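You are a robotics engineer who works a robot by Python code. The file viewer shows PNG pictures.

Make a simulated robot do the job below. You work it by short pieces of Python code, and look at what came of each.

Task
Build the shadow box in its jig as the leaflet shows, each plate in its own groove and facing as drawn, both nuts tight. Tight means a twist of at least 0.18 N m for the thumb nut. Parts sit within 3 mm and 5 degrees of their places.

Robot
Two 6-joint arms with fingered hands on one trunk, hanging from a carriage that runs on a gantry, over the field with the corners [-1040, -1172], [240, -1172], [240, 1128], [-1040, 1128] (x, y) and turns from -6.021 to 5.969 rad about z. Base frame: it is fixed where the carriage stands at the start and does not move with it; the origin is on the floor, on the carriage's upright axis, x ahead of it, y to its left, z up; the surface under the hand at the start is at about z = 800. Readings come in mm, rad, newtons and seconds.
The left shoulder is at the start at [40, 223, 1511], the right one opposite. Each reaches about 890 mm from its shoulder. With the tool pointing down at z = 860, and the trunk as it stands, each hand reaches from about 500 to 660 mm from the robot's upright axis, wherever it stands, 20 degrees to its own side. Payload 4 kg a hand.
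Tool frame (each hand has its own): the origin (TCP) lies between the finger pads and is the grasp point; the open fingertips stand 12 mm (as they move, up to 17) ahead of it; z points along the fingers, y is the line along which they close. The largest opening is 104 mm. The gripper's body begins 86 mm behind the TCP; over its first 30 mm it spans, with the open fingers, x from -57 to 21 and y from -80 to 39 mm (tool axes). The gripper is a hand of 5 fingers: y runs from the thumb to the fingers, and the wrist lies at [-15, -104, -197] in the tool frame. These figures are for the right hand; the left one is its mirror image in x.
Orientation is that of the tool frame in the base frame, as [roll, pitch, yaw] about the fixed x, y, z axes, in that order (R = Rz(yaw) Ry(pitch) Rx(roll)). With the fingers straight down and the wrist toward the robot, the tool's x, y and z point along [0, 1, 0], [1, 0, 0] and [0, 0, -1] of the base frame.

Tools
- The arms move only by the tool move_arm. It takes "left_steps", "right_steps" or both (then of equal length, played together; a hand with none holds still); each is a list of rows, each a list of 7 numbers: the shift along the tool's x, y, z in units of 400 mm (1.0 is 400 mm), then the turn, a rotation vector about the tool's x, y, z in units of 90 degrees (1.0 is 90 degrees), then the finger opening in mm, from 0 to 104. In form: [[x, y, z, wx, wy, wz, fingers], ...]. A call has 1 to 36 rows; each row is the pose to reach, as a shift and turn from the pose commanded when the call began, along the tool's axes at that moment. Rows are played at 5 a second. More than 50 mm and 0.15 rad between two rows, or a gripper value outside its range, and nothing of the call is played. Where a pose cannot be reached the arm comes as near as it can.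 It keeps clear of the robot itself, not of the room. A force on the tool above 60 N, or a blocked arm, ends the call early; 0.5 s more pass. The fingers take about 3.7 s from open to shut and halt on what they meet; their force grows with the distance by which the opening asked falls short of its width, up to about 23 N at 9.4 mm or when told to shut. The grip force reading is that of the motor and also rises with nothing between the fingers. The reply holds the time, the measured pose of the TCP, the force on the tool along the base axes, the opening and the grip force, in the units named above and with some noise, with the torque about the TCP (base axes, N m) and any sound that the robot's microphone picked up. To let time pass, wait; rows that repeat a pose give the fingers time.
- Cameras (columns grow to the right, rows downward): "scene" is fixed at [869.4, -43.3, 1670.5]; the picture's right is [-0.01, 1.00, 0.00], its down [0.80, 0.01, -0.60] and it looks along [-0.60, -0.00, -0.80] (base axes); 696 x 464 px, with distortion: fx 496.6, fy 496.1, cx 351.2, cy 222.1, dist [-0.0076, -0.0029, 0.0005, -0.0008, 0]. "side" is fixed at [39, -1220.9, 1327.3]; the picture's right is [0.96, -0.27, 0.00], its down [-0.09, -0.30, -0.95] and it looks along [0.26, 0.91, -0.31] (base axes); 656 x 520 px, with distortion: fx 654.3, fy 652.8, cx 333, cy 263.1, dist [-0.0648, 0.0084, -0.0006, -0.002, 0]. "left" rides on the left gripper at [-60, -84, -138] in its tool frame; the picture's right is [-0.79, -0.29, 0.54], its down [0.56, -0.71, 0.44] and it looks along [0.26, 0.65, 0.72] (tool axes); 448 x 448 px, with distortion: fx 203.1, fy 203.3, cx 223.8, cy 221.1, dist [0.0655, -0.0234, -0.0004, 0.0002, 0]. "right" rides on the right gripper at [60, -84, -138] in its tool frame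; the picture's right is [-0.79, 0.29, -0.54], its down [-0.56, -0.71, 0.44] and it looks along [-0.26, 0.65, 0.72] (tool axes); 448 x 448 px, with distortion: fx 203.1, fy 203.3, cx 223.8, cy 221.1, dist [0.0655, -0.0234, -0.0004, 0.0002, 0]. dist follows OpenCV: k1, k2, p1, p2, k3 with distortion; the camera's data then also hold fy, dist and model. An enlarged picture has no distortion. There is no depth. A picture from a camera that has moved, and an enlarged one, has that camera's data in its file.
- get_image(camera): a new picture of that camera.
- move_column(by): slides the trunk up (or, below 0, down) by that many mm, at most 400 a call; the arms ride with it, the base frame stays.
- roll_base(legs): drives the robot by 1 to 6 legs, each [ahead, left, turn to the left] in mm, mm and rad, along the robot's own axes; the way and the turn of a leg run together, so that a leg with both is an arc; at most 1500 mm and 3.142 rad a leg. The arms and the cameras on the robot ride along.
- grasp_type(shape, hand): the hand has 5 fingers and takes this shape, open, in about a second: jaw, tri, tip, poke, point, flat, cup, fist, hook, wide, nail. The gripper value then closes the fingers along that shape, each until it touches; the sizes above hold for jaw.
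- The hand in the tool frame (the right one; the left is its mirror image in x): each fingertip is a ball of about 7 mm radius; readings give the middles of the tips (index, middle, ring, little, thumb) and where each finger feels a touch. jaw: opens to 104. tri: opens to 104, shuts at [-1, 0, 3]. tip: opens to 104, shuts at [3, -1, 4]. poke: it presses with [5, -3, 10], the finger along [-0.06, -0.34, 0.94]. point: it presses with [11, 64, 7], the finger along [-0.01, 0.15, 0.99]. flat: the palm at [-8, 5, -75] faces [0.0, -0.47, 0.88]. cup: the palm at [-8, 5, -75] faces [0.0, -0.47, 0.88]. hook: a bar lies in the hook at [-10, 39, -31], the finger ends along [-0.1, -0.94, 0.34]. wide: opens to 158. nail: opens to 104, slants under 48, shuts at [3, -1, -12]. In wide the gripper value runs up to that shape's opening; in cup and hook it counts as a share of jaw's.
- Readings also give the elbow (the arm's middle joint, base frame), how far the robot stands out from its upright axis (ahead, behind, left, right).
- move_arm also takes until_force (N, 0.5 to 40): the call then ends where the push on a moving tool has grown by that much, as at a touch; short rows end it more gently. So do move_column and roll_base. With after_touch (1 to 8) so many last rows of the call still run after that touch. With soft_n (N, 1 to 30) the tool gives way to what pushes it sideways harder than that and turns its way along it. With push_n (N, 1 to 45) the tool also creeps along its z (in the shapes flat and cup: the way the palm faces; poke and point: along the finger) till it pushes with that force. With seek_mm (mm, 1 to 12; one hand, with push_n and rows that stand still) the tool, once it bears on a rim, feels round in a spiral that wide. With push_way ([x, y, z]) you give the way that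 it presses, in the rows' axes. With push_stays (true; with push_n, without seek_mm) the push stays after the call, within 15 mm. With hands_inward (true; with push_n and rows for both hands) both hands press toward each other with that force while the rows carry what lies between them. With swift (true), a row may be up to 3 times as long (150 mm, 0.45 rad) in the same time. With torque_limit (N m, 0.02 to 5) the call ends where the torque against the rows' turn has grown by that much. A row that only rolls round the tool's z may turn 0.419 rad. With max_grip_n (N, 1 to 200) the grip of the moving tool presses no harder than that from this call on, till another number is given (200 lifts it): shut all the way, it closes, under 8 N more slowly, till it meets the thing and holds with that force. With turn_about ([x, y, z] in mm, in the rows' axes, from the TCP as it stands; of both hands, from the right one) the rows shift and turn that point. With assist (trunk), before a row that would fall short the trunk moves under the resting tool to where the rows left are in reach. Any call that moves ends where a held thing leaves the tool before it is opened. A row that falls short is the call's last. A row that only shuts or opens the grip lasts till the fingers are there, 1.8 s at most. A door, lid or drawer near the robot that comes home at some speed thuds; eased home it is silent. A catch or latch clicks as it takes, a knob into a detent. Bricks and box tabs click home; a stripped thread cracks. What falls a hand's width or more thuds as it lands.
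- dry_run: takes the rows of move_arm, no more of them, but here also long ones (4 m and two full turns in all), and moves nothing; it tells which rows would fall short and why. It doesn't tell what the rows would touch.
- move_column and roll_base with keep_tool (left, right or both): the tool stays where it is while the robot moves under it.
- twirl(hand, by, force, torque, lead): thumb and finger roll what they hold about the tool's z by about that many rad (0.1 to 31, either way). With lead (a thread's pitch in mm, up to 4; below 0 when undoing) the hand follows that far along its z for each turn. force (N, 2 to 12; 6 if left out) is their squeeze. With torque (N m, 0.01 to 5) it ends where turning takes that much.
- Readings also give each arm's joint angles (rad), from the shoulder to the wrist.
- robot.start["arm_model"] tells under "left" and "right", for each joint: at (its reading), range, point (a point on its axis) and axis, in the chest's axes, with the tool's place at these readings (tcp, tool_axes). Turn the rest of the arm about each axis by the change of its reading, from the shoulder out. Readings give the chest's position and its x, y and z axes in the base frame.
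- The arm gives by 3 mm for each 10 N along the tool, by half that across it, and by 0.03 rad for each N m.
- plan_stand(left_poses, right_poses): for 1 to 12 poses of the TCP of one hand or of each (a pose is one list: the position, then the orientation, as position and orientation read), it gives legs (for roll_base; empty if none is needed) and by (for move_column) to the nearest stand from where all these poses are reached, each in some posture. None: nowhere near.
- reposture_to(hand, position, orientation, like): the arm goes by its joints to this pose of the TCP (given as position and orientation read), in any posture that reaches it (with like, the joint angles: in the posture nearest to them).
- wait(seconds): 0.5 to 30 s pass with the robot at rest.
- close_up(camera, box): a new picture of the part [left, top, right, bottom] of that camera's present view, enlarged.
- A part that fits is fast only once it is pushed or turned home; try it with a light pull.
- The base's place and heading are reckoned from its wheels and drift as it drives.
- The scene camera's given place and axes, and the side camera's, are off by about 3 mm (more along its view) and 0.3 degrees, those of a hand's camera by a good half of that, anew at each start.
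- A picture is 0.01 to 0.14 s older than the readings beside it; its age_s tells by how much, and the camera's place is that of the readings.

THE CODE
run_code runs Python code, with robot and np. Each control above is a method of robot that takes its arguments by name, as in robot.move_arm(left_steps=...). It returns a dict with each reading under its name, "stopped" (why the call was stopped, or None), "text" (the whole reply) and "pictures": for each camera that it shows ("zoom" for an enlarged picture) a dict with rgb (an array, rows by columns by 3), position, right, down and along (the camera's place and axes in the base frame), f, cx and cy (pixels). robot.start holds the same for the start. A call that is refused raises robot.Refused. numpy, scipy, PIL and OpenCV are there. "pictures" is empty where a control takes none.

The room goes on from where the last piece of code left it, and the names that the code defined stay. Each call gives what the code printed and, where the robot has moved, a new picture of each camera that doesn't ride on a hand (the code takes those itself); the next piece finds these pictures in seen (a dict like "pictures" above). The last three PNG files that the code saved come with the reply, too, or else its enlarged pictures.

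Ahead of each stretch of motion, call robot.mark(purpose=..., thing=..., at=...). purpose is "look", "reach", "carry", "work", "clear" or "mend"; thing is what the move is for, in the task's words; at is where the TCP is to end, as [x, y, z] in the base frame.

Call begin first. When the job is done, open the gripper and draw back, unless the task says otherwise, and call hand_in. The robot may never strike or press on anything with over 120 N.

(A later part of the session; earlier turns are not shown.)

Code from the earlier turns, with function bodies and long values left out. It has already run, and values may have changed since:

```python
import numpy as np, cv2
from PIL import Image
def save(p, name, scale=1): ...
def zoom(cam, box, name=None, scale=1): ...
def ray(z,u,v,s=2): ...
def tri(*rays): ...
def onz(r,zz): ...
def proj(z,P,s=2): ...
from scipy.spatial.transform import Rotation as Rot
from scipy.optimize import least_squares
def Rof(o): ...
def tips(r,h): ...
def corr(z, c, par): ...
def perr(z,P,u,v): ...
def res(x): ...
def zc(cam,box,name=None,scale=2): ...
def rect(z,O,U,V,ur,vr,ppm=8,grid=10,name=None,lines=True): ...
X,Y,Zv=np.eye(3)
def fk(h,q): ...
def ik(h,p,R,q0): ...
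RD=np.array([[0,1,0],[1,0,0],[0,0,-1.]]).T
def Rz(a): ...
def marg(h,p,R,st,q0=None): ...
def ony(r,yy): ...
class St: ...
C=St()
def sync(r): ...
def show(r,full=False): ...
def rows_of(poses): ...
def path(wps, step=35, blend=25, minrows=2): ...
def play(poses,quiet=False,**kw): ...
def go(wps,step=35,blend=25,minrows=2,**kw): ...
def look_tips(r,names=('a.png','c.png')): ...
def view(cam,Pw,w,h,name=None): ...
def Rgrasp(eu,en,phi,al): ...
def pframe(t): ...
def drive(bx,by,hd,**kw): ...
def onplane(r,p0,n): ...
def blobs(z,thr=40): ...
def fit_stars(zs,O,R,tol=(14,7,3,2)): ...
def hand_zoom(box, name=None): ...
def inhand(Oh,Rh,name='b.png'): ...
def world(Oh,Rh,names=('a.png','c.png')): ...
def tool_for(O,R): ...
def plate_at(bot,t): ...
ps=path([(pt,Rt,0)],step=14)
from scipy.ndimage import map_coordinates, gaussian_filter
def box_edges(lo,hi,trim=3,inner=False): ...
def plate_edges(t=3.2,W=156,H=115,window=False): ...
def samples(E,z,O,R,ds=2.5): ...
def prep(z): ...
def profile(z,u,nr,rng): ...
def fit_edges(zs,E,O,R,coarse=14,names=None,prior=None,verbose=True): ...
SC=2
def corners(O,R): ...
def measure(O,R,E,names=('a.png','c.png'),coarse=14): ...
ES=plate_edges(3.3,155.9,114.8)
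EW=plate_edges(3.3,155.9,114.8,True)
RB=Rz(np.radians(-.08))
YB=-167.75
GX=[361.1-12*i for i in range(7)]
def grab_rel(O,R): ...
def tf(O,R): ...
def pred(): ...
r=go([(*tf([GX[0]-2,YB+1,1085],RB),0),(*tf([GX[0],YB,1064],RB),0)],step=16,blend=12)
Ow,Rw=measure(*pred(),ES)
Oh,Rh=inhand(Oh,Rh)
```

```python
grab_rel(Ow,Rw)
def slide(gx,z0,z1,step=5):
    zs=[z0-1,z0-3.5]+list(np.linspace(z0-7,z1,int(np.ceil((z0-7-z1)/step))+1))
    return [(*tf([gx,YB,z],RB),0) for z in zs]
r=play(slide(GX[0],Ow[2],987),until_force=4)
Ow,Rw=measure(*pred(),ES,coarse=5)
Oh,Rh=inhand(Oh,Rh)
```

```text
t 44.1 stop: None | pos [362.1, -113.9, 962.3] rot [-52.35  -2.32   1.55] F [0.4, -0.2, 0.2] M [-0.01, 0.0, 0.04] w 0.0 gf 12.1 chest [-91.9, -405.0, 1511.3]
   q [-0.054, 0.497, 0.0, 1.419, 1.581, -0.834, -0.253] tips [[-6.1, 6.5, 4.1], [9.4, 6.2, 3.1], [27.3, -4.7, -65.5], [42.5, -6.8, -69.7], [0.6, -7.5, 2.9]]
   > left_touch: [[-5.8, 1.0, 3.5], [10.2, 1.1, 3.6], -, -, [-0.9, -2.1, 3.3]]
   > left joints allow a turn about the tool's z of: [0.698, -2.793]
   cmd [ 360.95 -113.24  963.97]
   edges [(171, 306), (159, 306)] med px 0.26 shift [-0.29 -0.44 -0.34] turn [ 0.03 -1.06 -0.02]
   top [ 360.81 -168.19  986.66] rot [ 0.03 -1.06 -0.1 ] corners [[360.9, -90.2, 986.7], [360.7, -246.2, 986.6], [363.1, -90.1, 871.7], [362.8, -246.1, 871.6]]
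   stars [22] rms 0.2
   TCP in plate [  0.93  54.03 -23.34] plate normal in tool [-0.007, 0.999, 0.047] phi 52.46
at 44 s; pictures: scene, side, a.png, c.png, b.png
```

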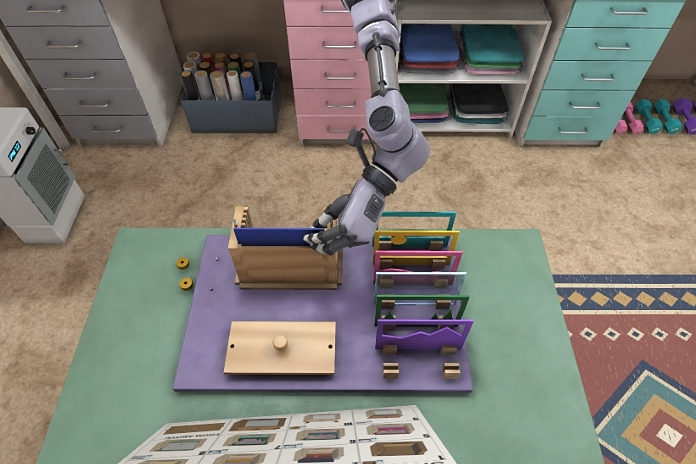

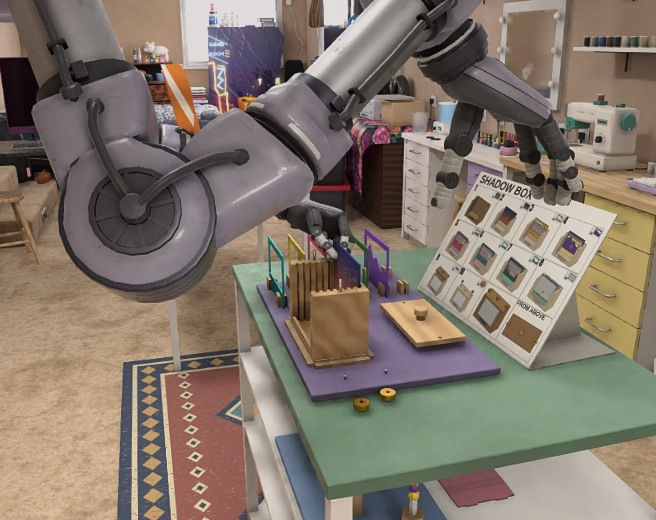

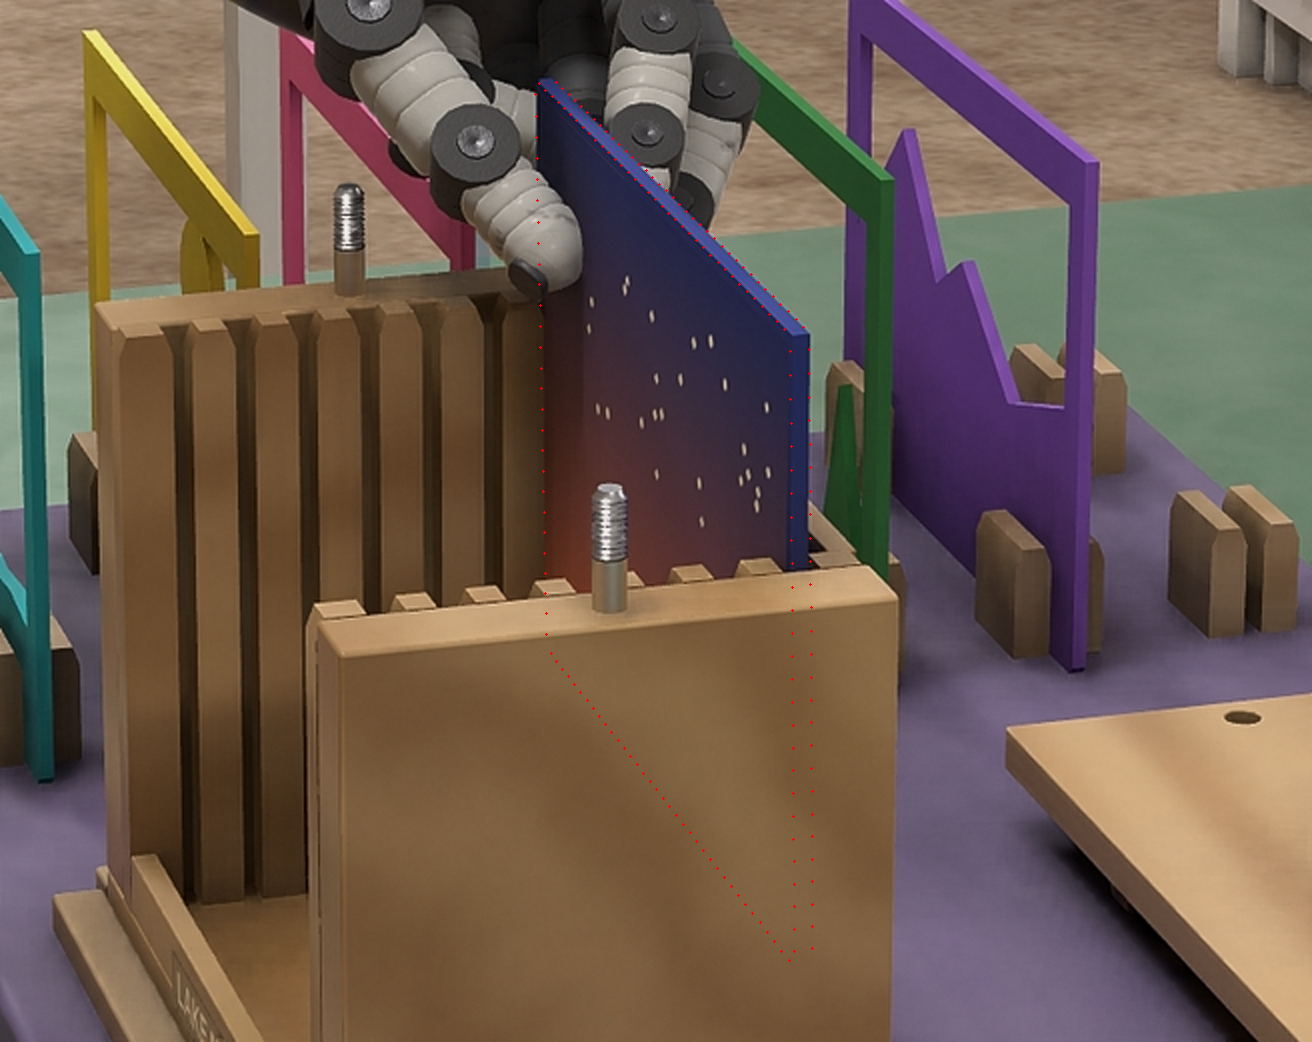

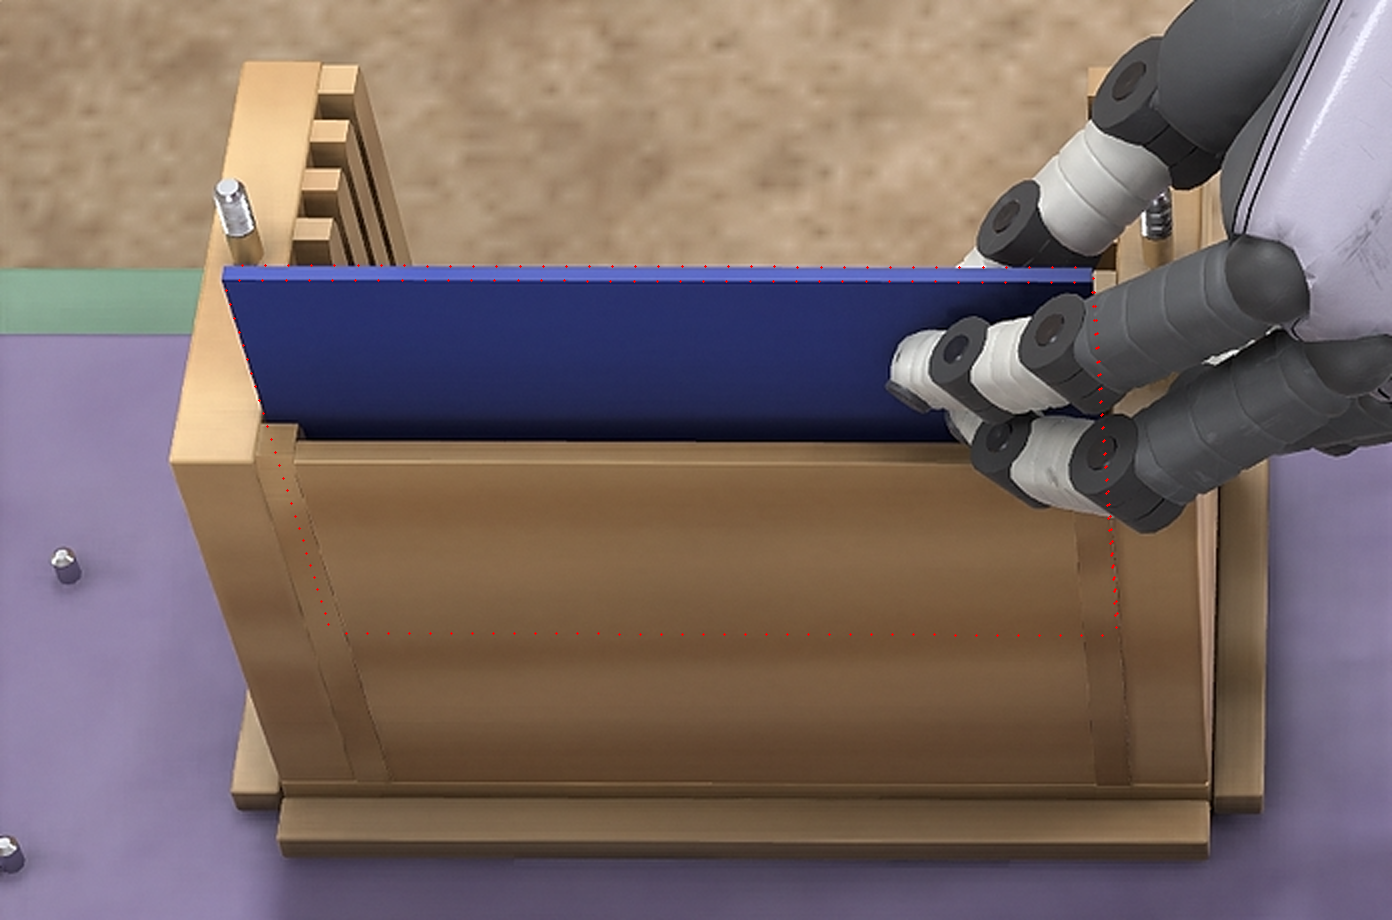

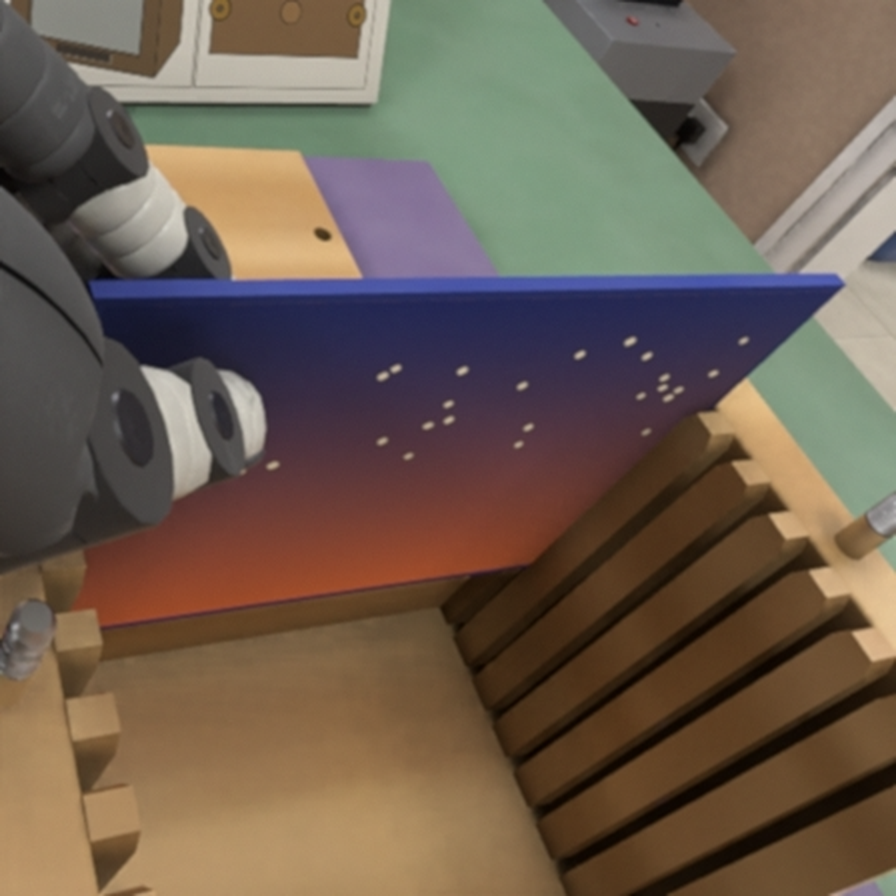

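```python
robot.mark(purpose='clear',thing='sky plate',at=[float(v) for v in C.p])
r=play([(C.p,C.R,18)])
def seat(gx,z=943.5,names=('a.png','c.png')):
    E=[e for e in ES if e[0][2]==0 and e[1][2]==0]; E=[(p*[1,.9,1],q*[1,.9,1],a,b) for p,q,a,b in E]
    c=np.array([325,YB,935]); zs=[view('side',c,55,44),view('scene',c,64,42)]
    O,R=fit_edges(zs,E,[gx,YB,z],RB,4,names); print('   seat: ends',corners(O,R)[:2].round(1).tolist())
seat(GX[0])
```

```text
t 45.5 stop: None | pos [361.9, -113.7, 962.5] rot [-52.41  -2.21   1.58] F [-1.0, -0.7, -0.5] M [0.03, -0.02, -0.01] w 17.4 gf 0.1 chest [-91.9, -405.0, 1511.3]
   q [-0.056, 0.497, 0.0, 1.419, 1.58, -0.834, -0.251] tips [[-7.4, 16.2, 4.1], [9.7, 16.1, 3.6], [26.1, -7.4, -57.3], [41.8, -8.8, -62.9], [0.0, -17.0, 2.6]]
   > left_mean force: [0.01, -0.2, -0.31]
   > right_mean force: [-0.23, -0.08, -0.1]
   > left joints allow a turn about the tool's z of: [0.698, -2.793]
   cmd [ 360.95 -113.24  963.97]
   edges [(106, 106), (88, 106)] med px 0.14 shift [0.21 0.22 0.3 ] turn [-0.07  1.12 -0.13]
   seat: ends [[361.6, -89.5, 943.7], [361.0, -245.5, 943.9]]
at 46 s; pictures: scene, side, a.png, c.png
```

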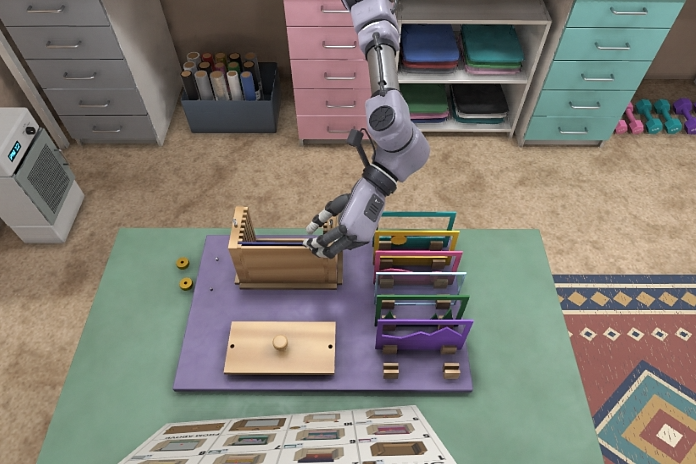

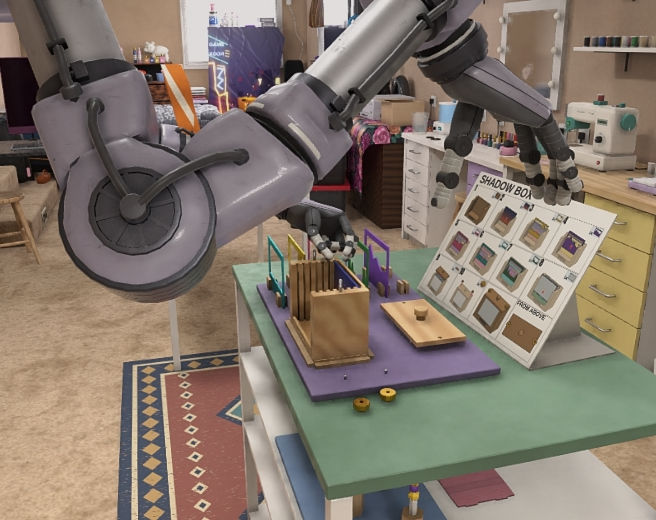

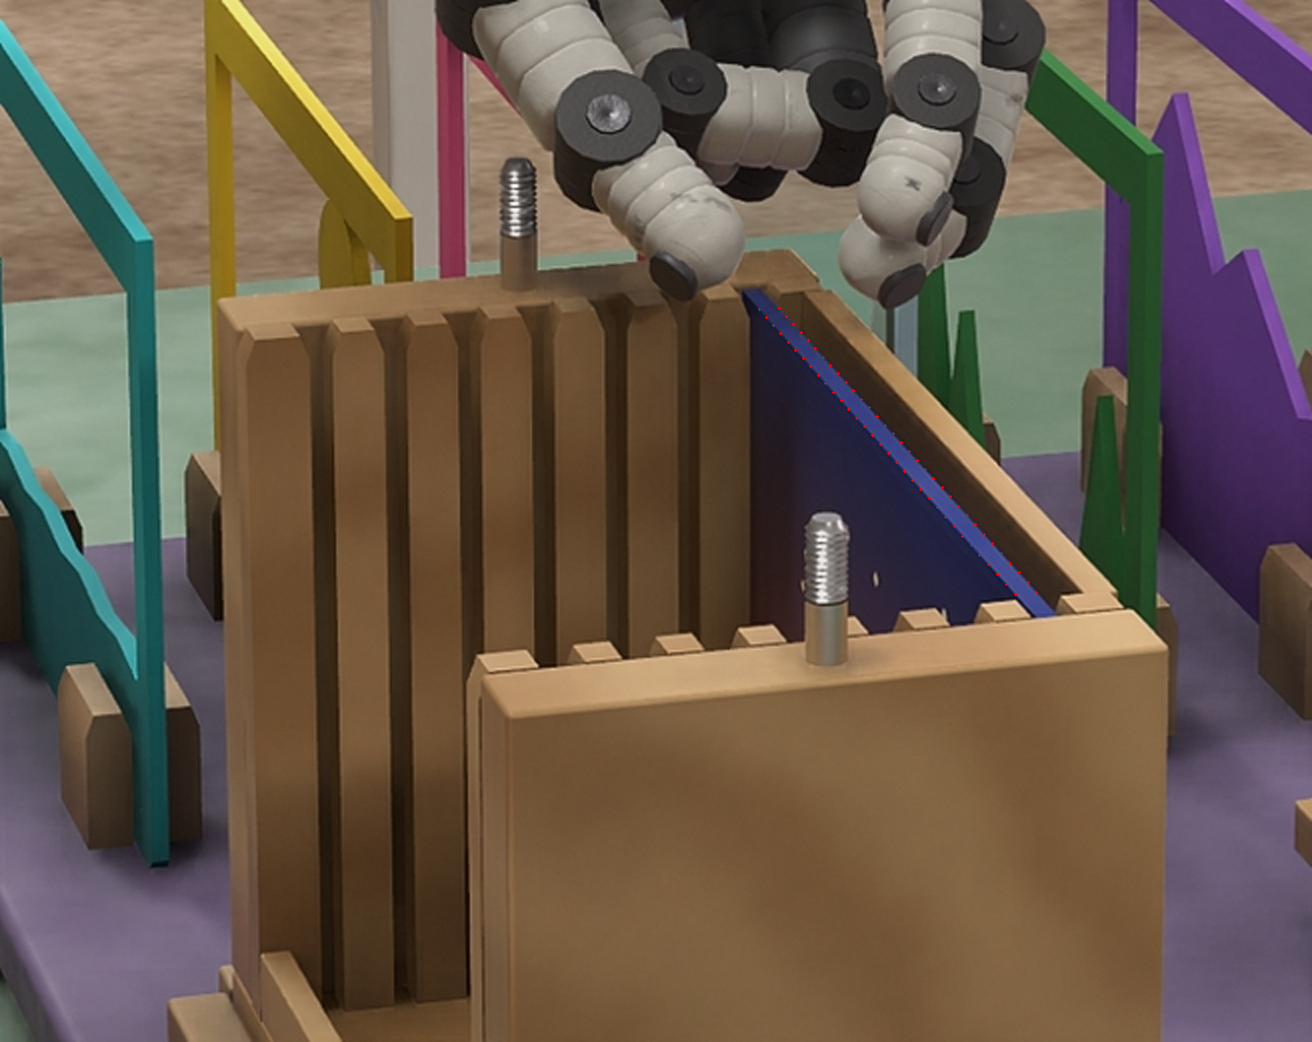

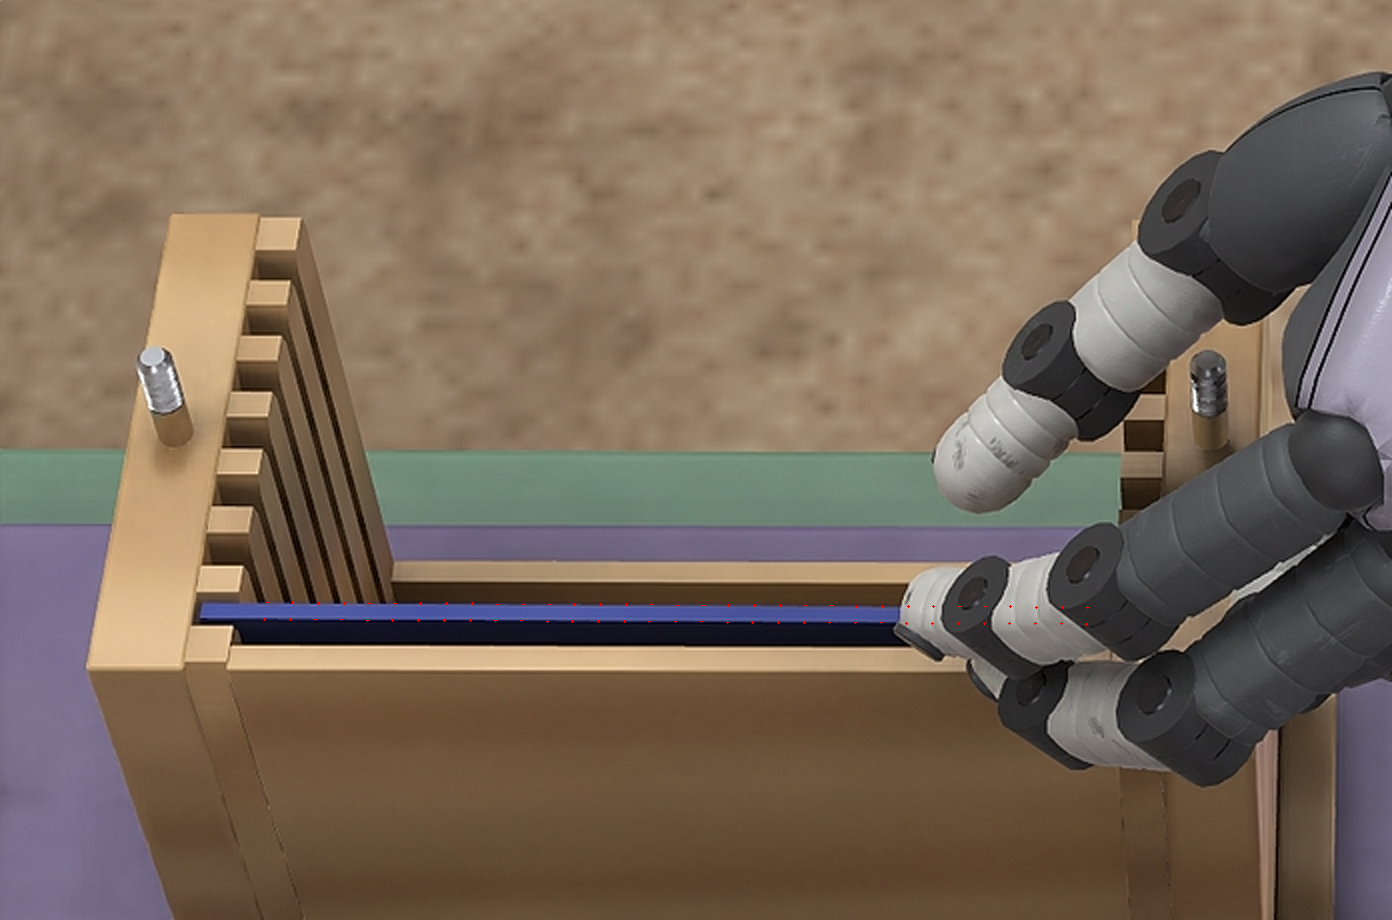

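```python
C.p=C.p+[.9,-.7,-1.0]
print(np.degrees(Rot.from_matrix(Rof(r['left_orientation'])@C.R.T).as_rotvec()))
C.R=Rof(r['left_orientation'])
RG=Rot.from_rotvec([0,-.05,0]).as_matrix()@RD
RX=dict(teal=280.45,yellow=325.55,pink=370.5,pane=415.5,green=460.6,purple=505.65); YR=77.55; ZT=931.4
robot.mark(purpose='reach',thing='yellow moon plate',at=[326.4,77.5,928])
x=RX['yellow']+.9
r=go([([356,-100,1005],None,20),([330,60,1000],RG,20),([x,YR,975],RG,20),([x,YR,946],RG,20)],step=32,blend=18)
zs=look_tips(r)
def inhand2(E,name='b.png',coarse=8):
    z=hand_zoom([190,190,380,380]); O,R=fit_edges([z],E,C.Oc,C.Rc,coarse,[name]); C.Oc,C.Rc=O,R
    print('   TCP in plate',R.T@(-O),'rot',np.degrees(Rot.from_matrix(RG@R).as_rotvec()))
C.Oc=C.R.T@(np.array([RX['yellow'],YR,ZT])-C.p); C.Rc=C.R.T.copy(); inhand2(EW)
```

```text
[0.02 0.01 0.12]
t 48.6 stop: None | pos [325.9, 78.4, 946.5] rot [-0.17 -2.9  -0.04] F [0.2, -0.6, 0.6] M [-0.01, 0.0, -0.03] w 20.0 gf 0.1 chest [-91.9, -404.9, 1511.3]
   q [-0.23, 0.611, 0.0, 1.581, 0.6, -0.653, 0.016] tips [[-6.1, 16.5, 4.1], [9.3, 17.1, 3.0], [25.2, -6.5, -56.6], [41.7, -9.6, -62.0], [0.3, -18.0, 3.3]]
   > left joints allow a turn about the tool's z of: [2.618, -3.142]
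   cmd [326.45  77.55 946.  ]
   edges [(219, 328)] med px 0.11 shift [-0.74 -0.5   0.57] turn [ 0.05  0.13 -0.03]
   TCP in plate [ 1.36  0.77 15.2 ] rot [0.12 0.05 0.04]
at 49 s; pictures: scene, side, a.png, c.png, b.png
```

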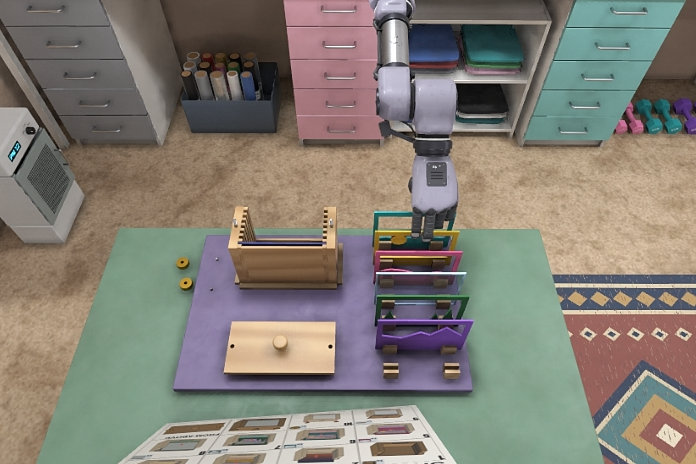

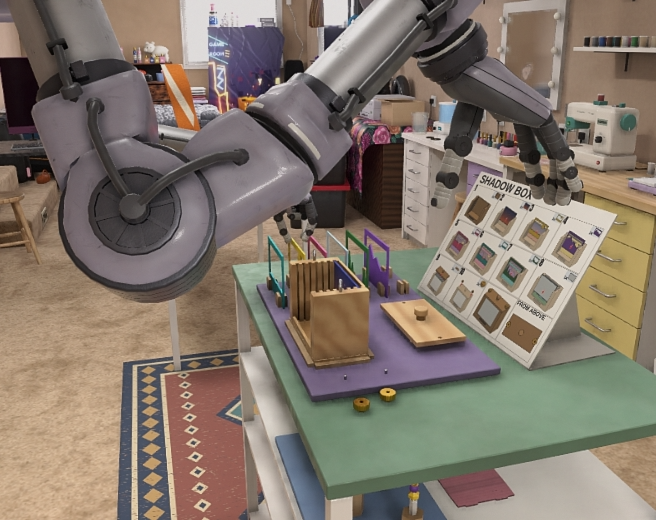

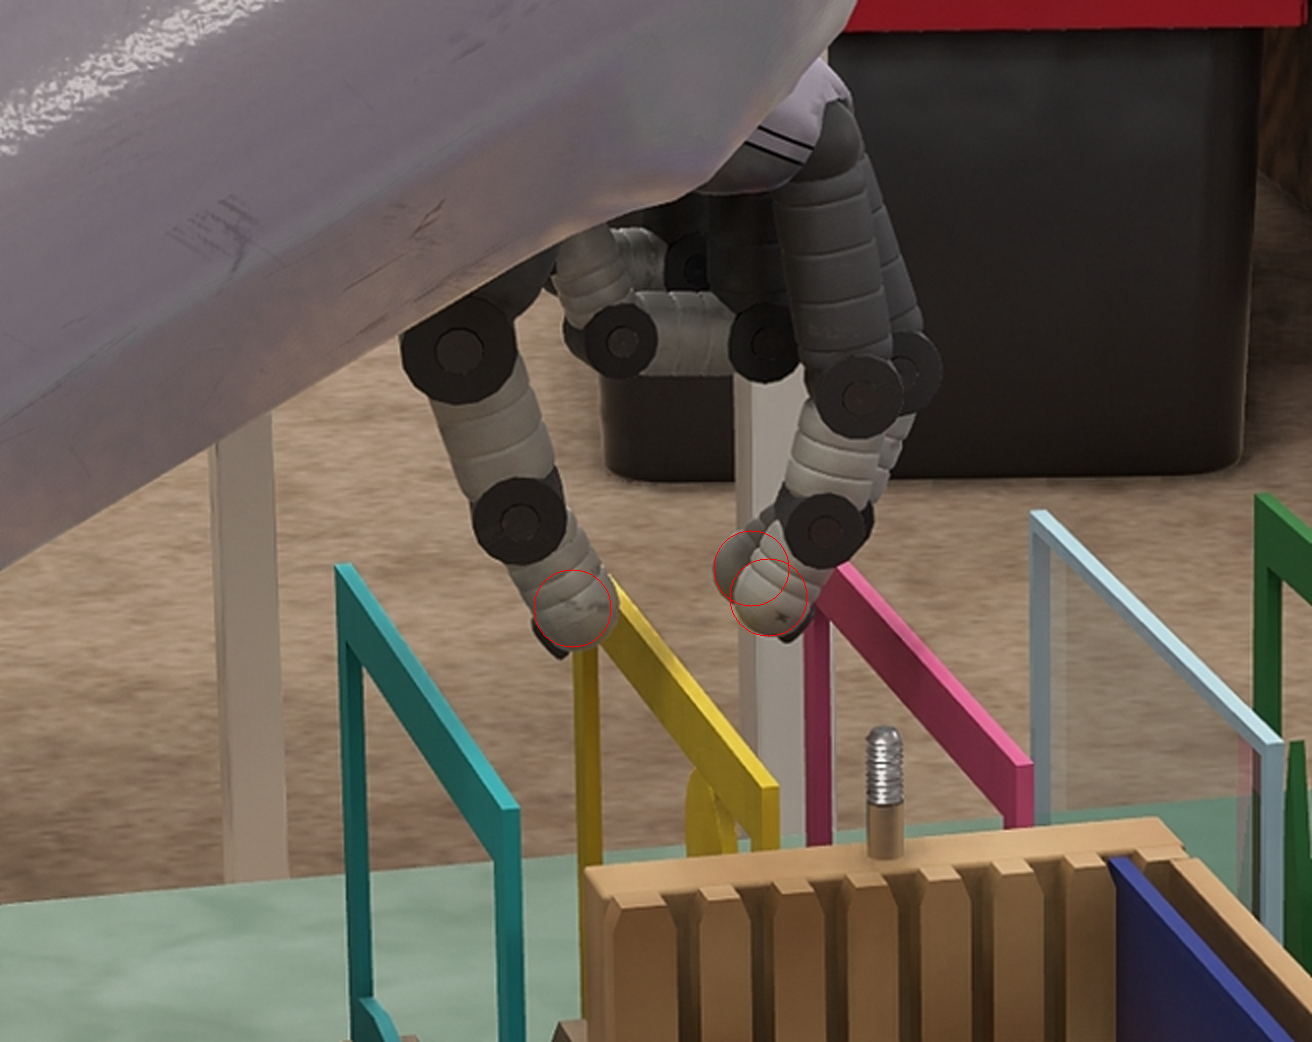

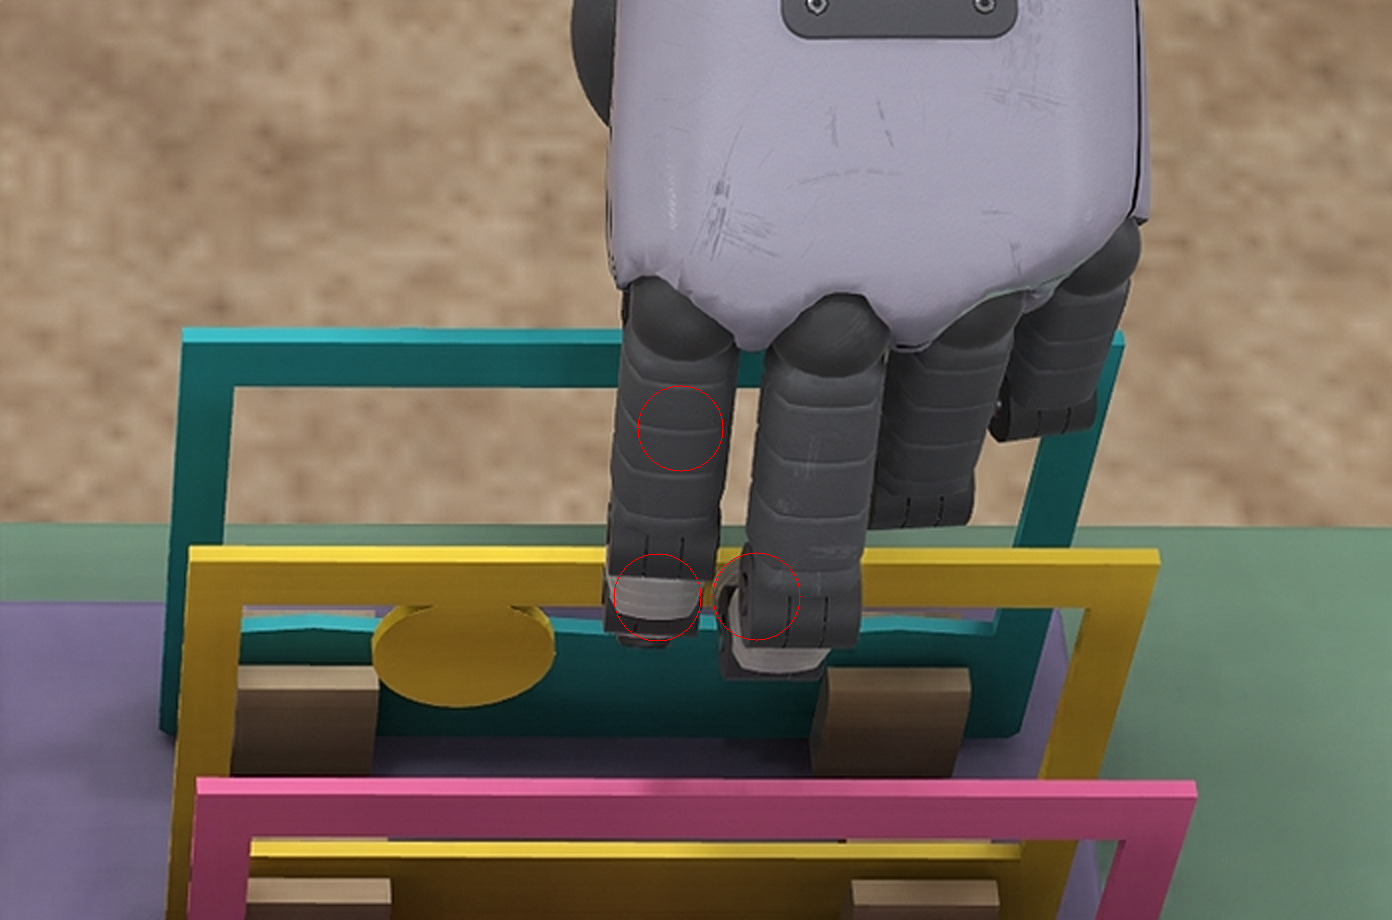

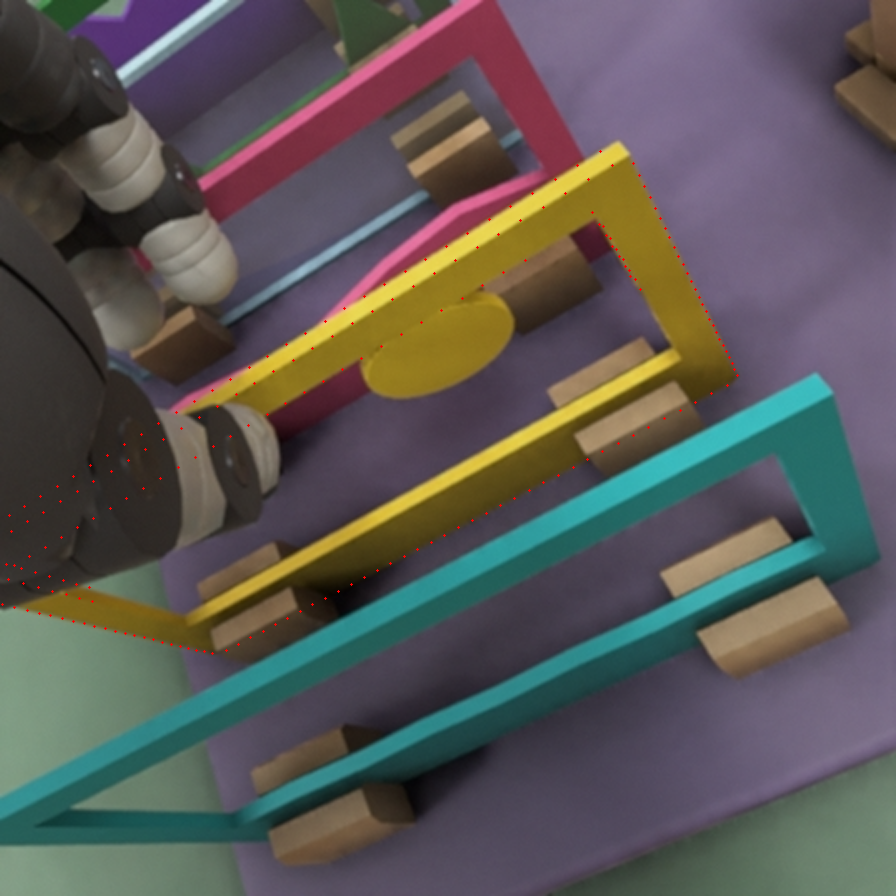

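```python
def to_grasp(depth=3.6):
    t=C.Rc.T@(-C.Oc); d=np.array([.95,0,-depth])-t; g=C.p+d
    r=play(path([(g,RG,20)],step=12)+[(g,RG,0)]*3,max_grip_n=12); C.Oc=C.Oc-RG.T@d; return r
r=to_grasp(); inhand2(EW,'a.png',5)
robot.mark(purpose='carry',thing='yellow moon plate',at=[350,-167.8,958])
ps=[(C.p+[0,0,h],RG,0) for h in (2,5,9,12)]
r=play(ps,until_force=4); inhand2(EW,'b.png',8)
```

```text
t 51.3 stop: None | pos [324.2, 76.5, 927.5] rot [-0.17 -2.9   0.07] F [-0.4, -0.6, -0.4] M [0.0, 0.01, -0.03] w 0.1 gf 12.1 chest [-91.9, -405.0, 1511.3]
   q [-0.204, 0.574, 0.0, 1.518, 0.611, -0.625, -0.042] tips [[-6.7, 5.0, 4.7], [10.7, 5.6, 3.2], [26.1, -6.9, -60.7], [41.7, -8.7, -65.5], [0.0, -7.5, 3.0]]
   > left_mean force: [0.04, -0.1, -0.04]
   > left_touch: [[-5.2, 1.1, 3.4], [10.1, 1.2, 2.6], -, -, [0.0, -1.9, 3.3]]
   > right_mean force: [-0.23, 0.05, 0.26]
   > left joints allow a turn about the tool's z of: [1.745, -3.316]
   cmd [326.04  76.78 927.2 ]
   edges [(230, 287)] med px 0.14 shift [-0.31 -0.06  0.43] turn [0.46 0.29 0.03]
   TCP in plate [ 1.03  0.25 -3.16] rot [0.42 0.51 0.02]
t 52.6 stop: None | pos [325.3, 76.7, 939.4] rot [-0.06 -2.9  -0.04] F [0.5, 0.6, -0.5] M [0.02, -0.02, 0.01] w 0.1 gf 11.9 chest [-91.9, -405.0, 1511.3]
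   q [-0.222, 0.597, 0.0, 1.56, 0.6, -0.644, -0.003] tips [[-6.7, 5.0, 4.7], [10.7, 5.6, 3.2], [27.2, -5.7, -66.4], [43.3, -8.2, -70.9], [0.2, -7.5, 2.7]]
   > left_touch: [[-6.4, 1.7, 4.6], [10.8, 1.1, 3.0], -, -, [-0.8, -2.3, 4.1]]
   > left joints allow a turn about the tool's z of: [2.094, -3.316]
   cmd [326.04  76.78 939.2 ]
   edges [(191, 280)] med px 0.09 shift [-0.24 -0.36 -0.54] turn [-0.11  2.18  0.1 ]
   TCP in plate [ 1.42  0.35 -3.7 ] rot [2.6  0.4  0.05]
at 53 s; pictures: scene, side, a.png, b.png
```

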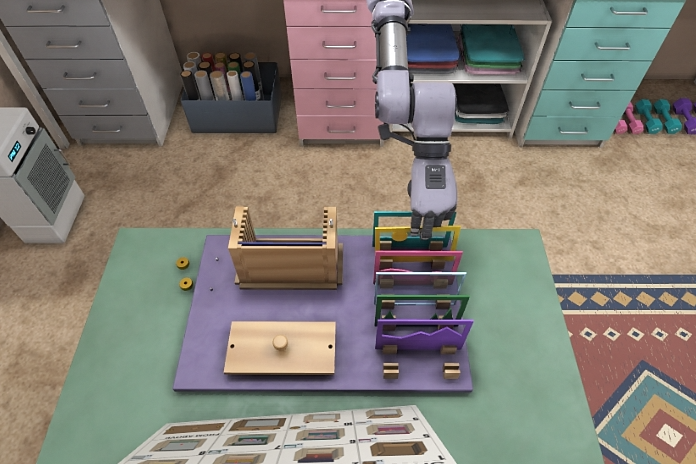

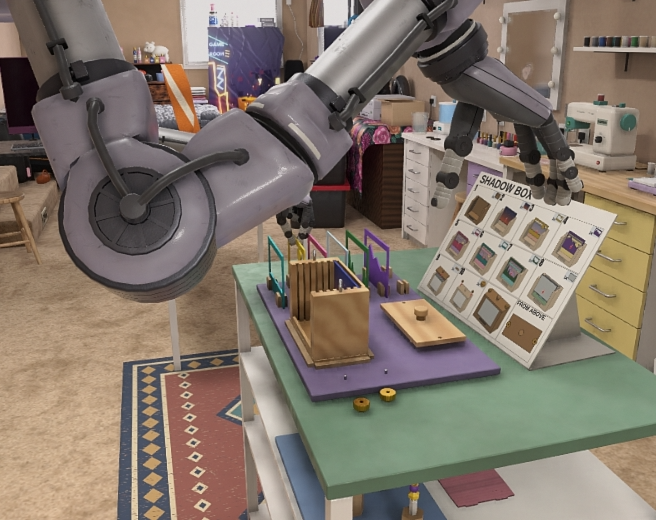

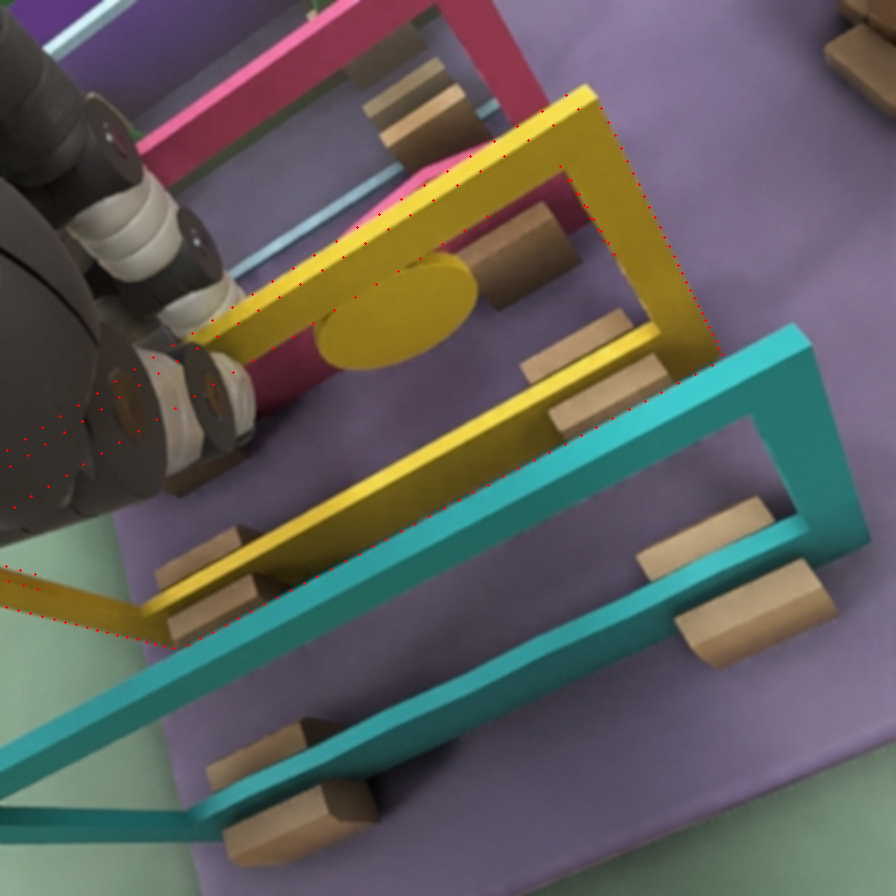

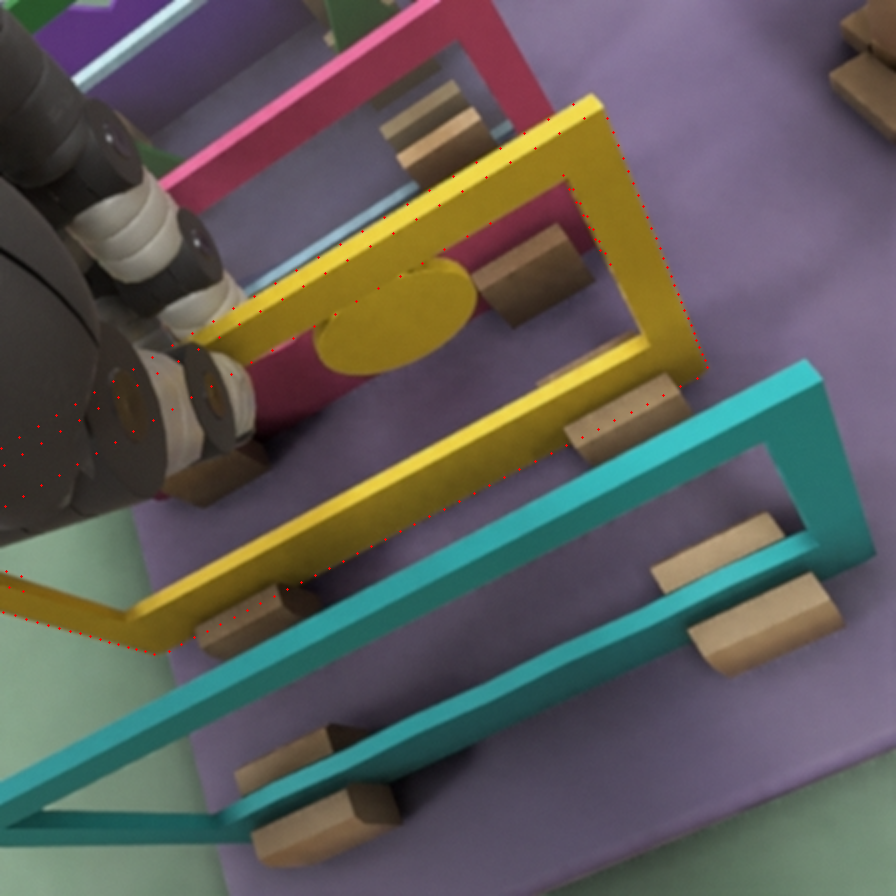

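```python
r=robot.wait(seconds=1.0); show(r); inhand2(EW,'b.png',8)
Ow,Rw=measure(C.p+C.R@C.Oc,C.R@C.Rc,EW,coarse=5)
```

```text
t 53.6 stop: None | pos [324.0, 77.0, 938.8] rot [-0.17 -2.9   0.07] F [0.5, 0.1, 0.0] M [0.02, -0.02, 0.0] w 0.1 gf 12.0 chest [-91.9, -405.0, 1511.3]
   q [-0.225, 0.599, 0.0, 1.564, 0.6, -0.642, 0.0] tips [[-6.7, 5.0, 4.7], [10.7, 5.6, 3.2], [27.2, -5.7, -66.4], [43.3, -8.2, -70.9], [0.2, -7.5, 2.7]]
   > left_mean force: [0.36, 0.2, -0.09]
   > left_touch: [[-6.3, 0.9, 4.7], [9.8, 0.8, 3.3], -, -, [0.7, -2.4, 4.0]]
   > right_mean force: [-0.03, 0.04, -0.04]
   edges [(192, 279)] med px 0.1 shift [ 0.04 -0.13 -0.17] turn [-0.53 -0.08  0.05]
   TCP in plate [ 1.52  0.31 -3.87] rot [ 2.53 -0.13 -0.  ]
   edges [(203, 386), (289, 386)] med px 0.25 shift [-0.22  0.79  0.84] turn [-0.2  -0.15 -0.07]
   top [324.28  77.09 943.9 ] rot [ 2.33 -0.29 -0.07] corners [[324.4, 155.0, 947.1], [324.2, -0.8, 940.7], [324.9, 159.7, 832.2], [324.8, 3.8, 825.8]]
at 54 s; pictures: scene, side, b.png, a.png, c.png
```

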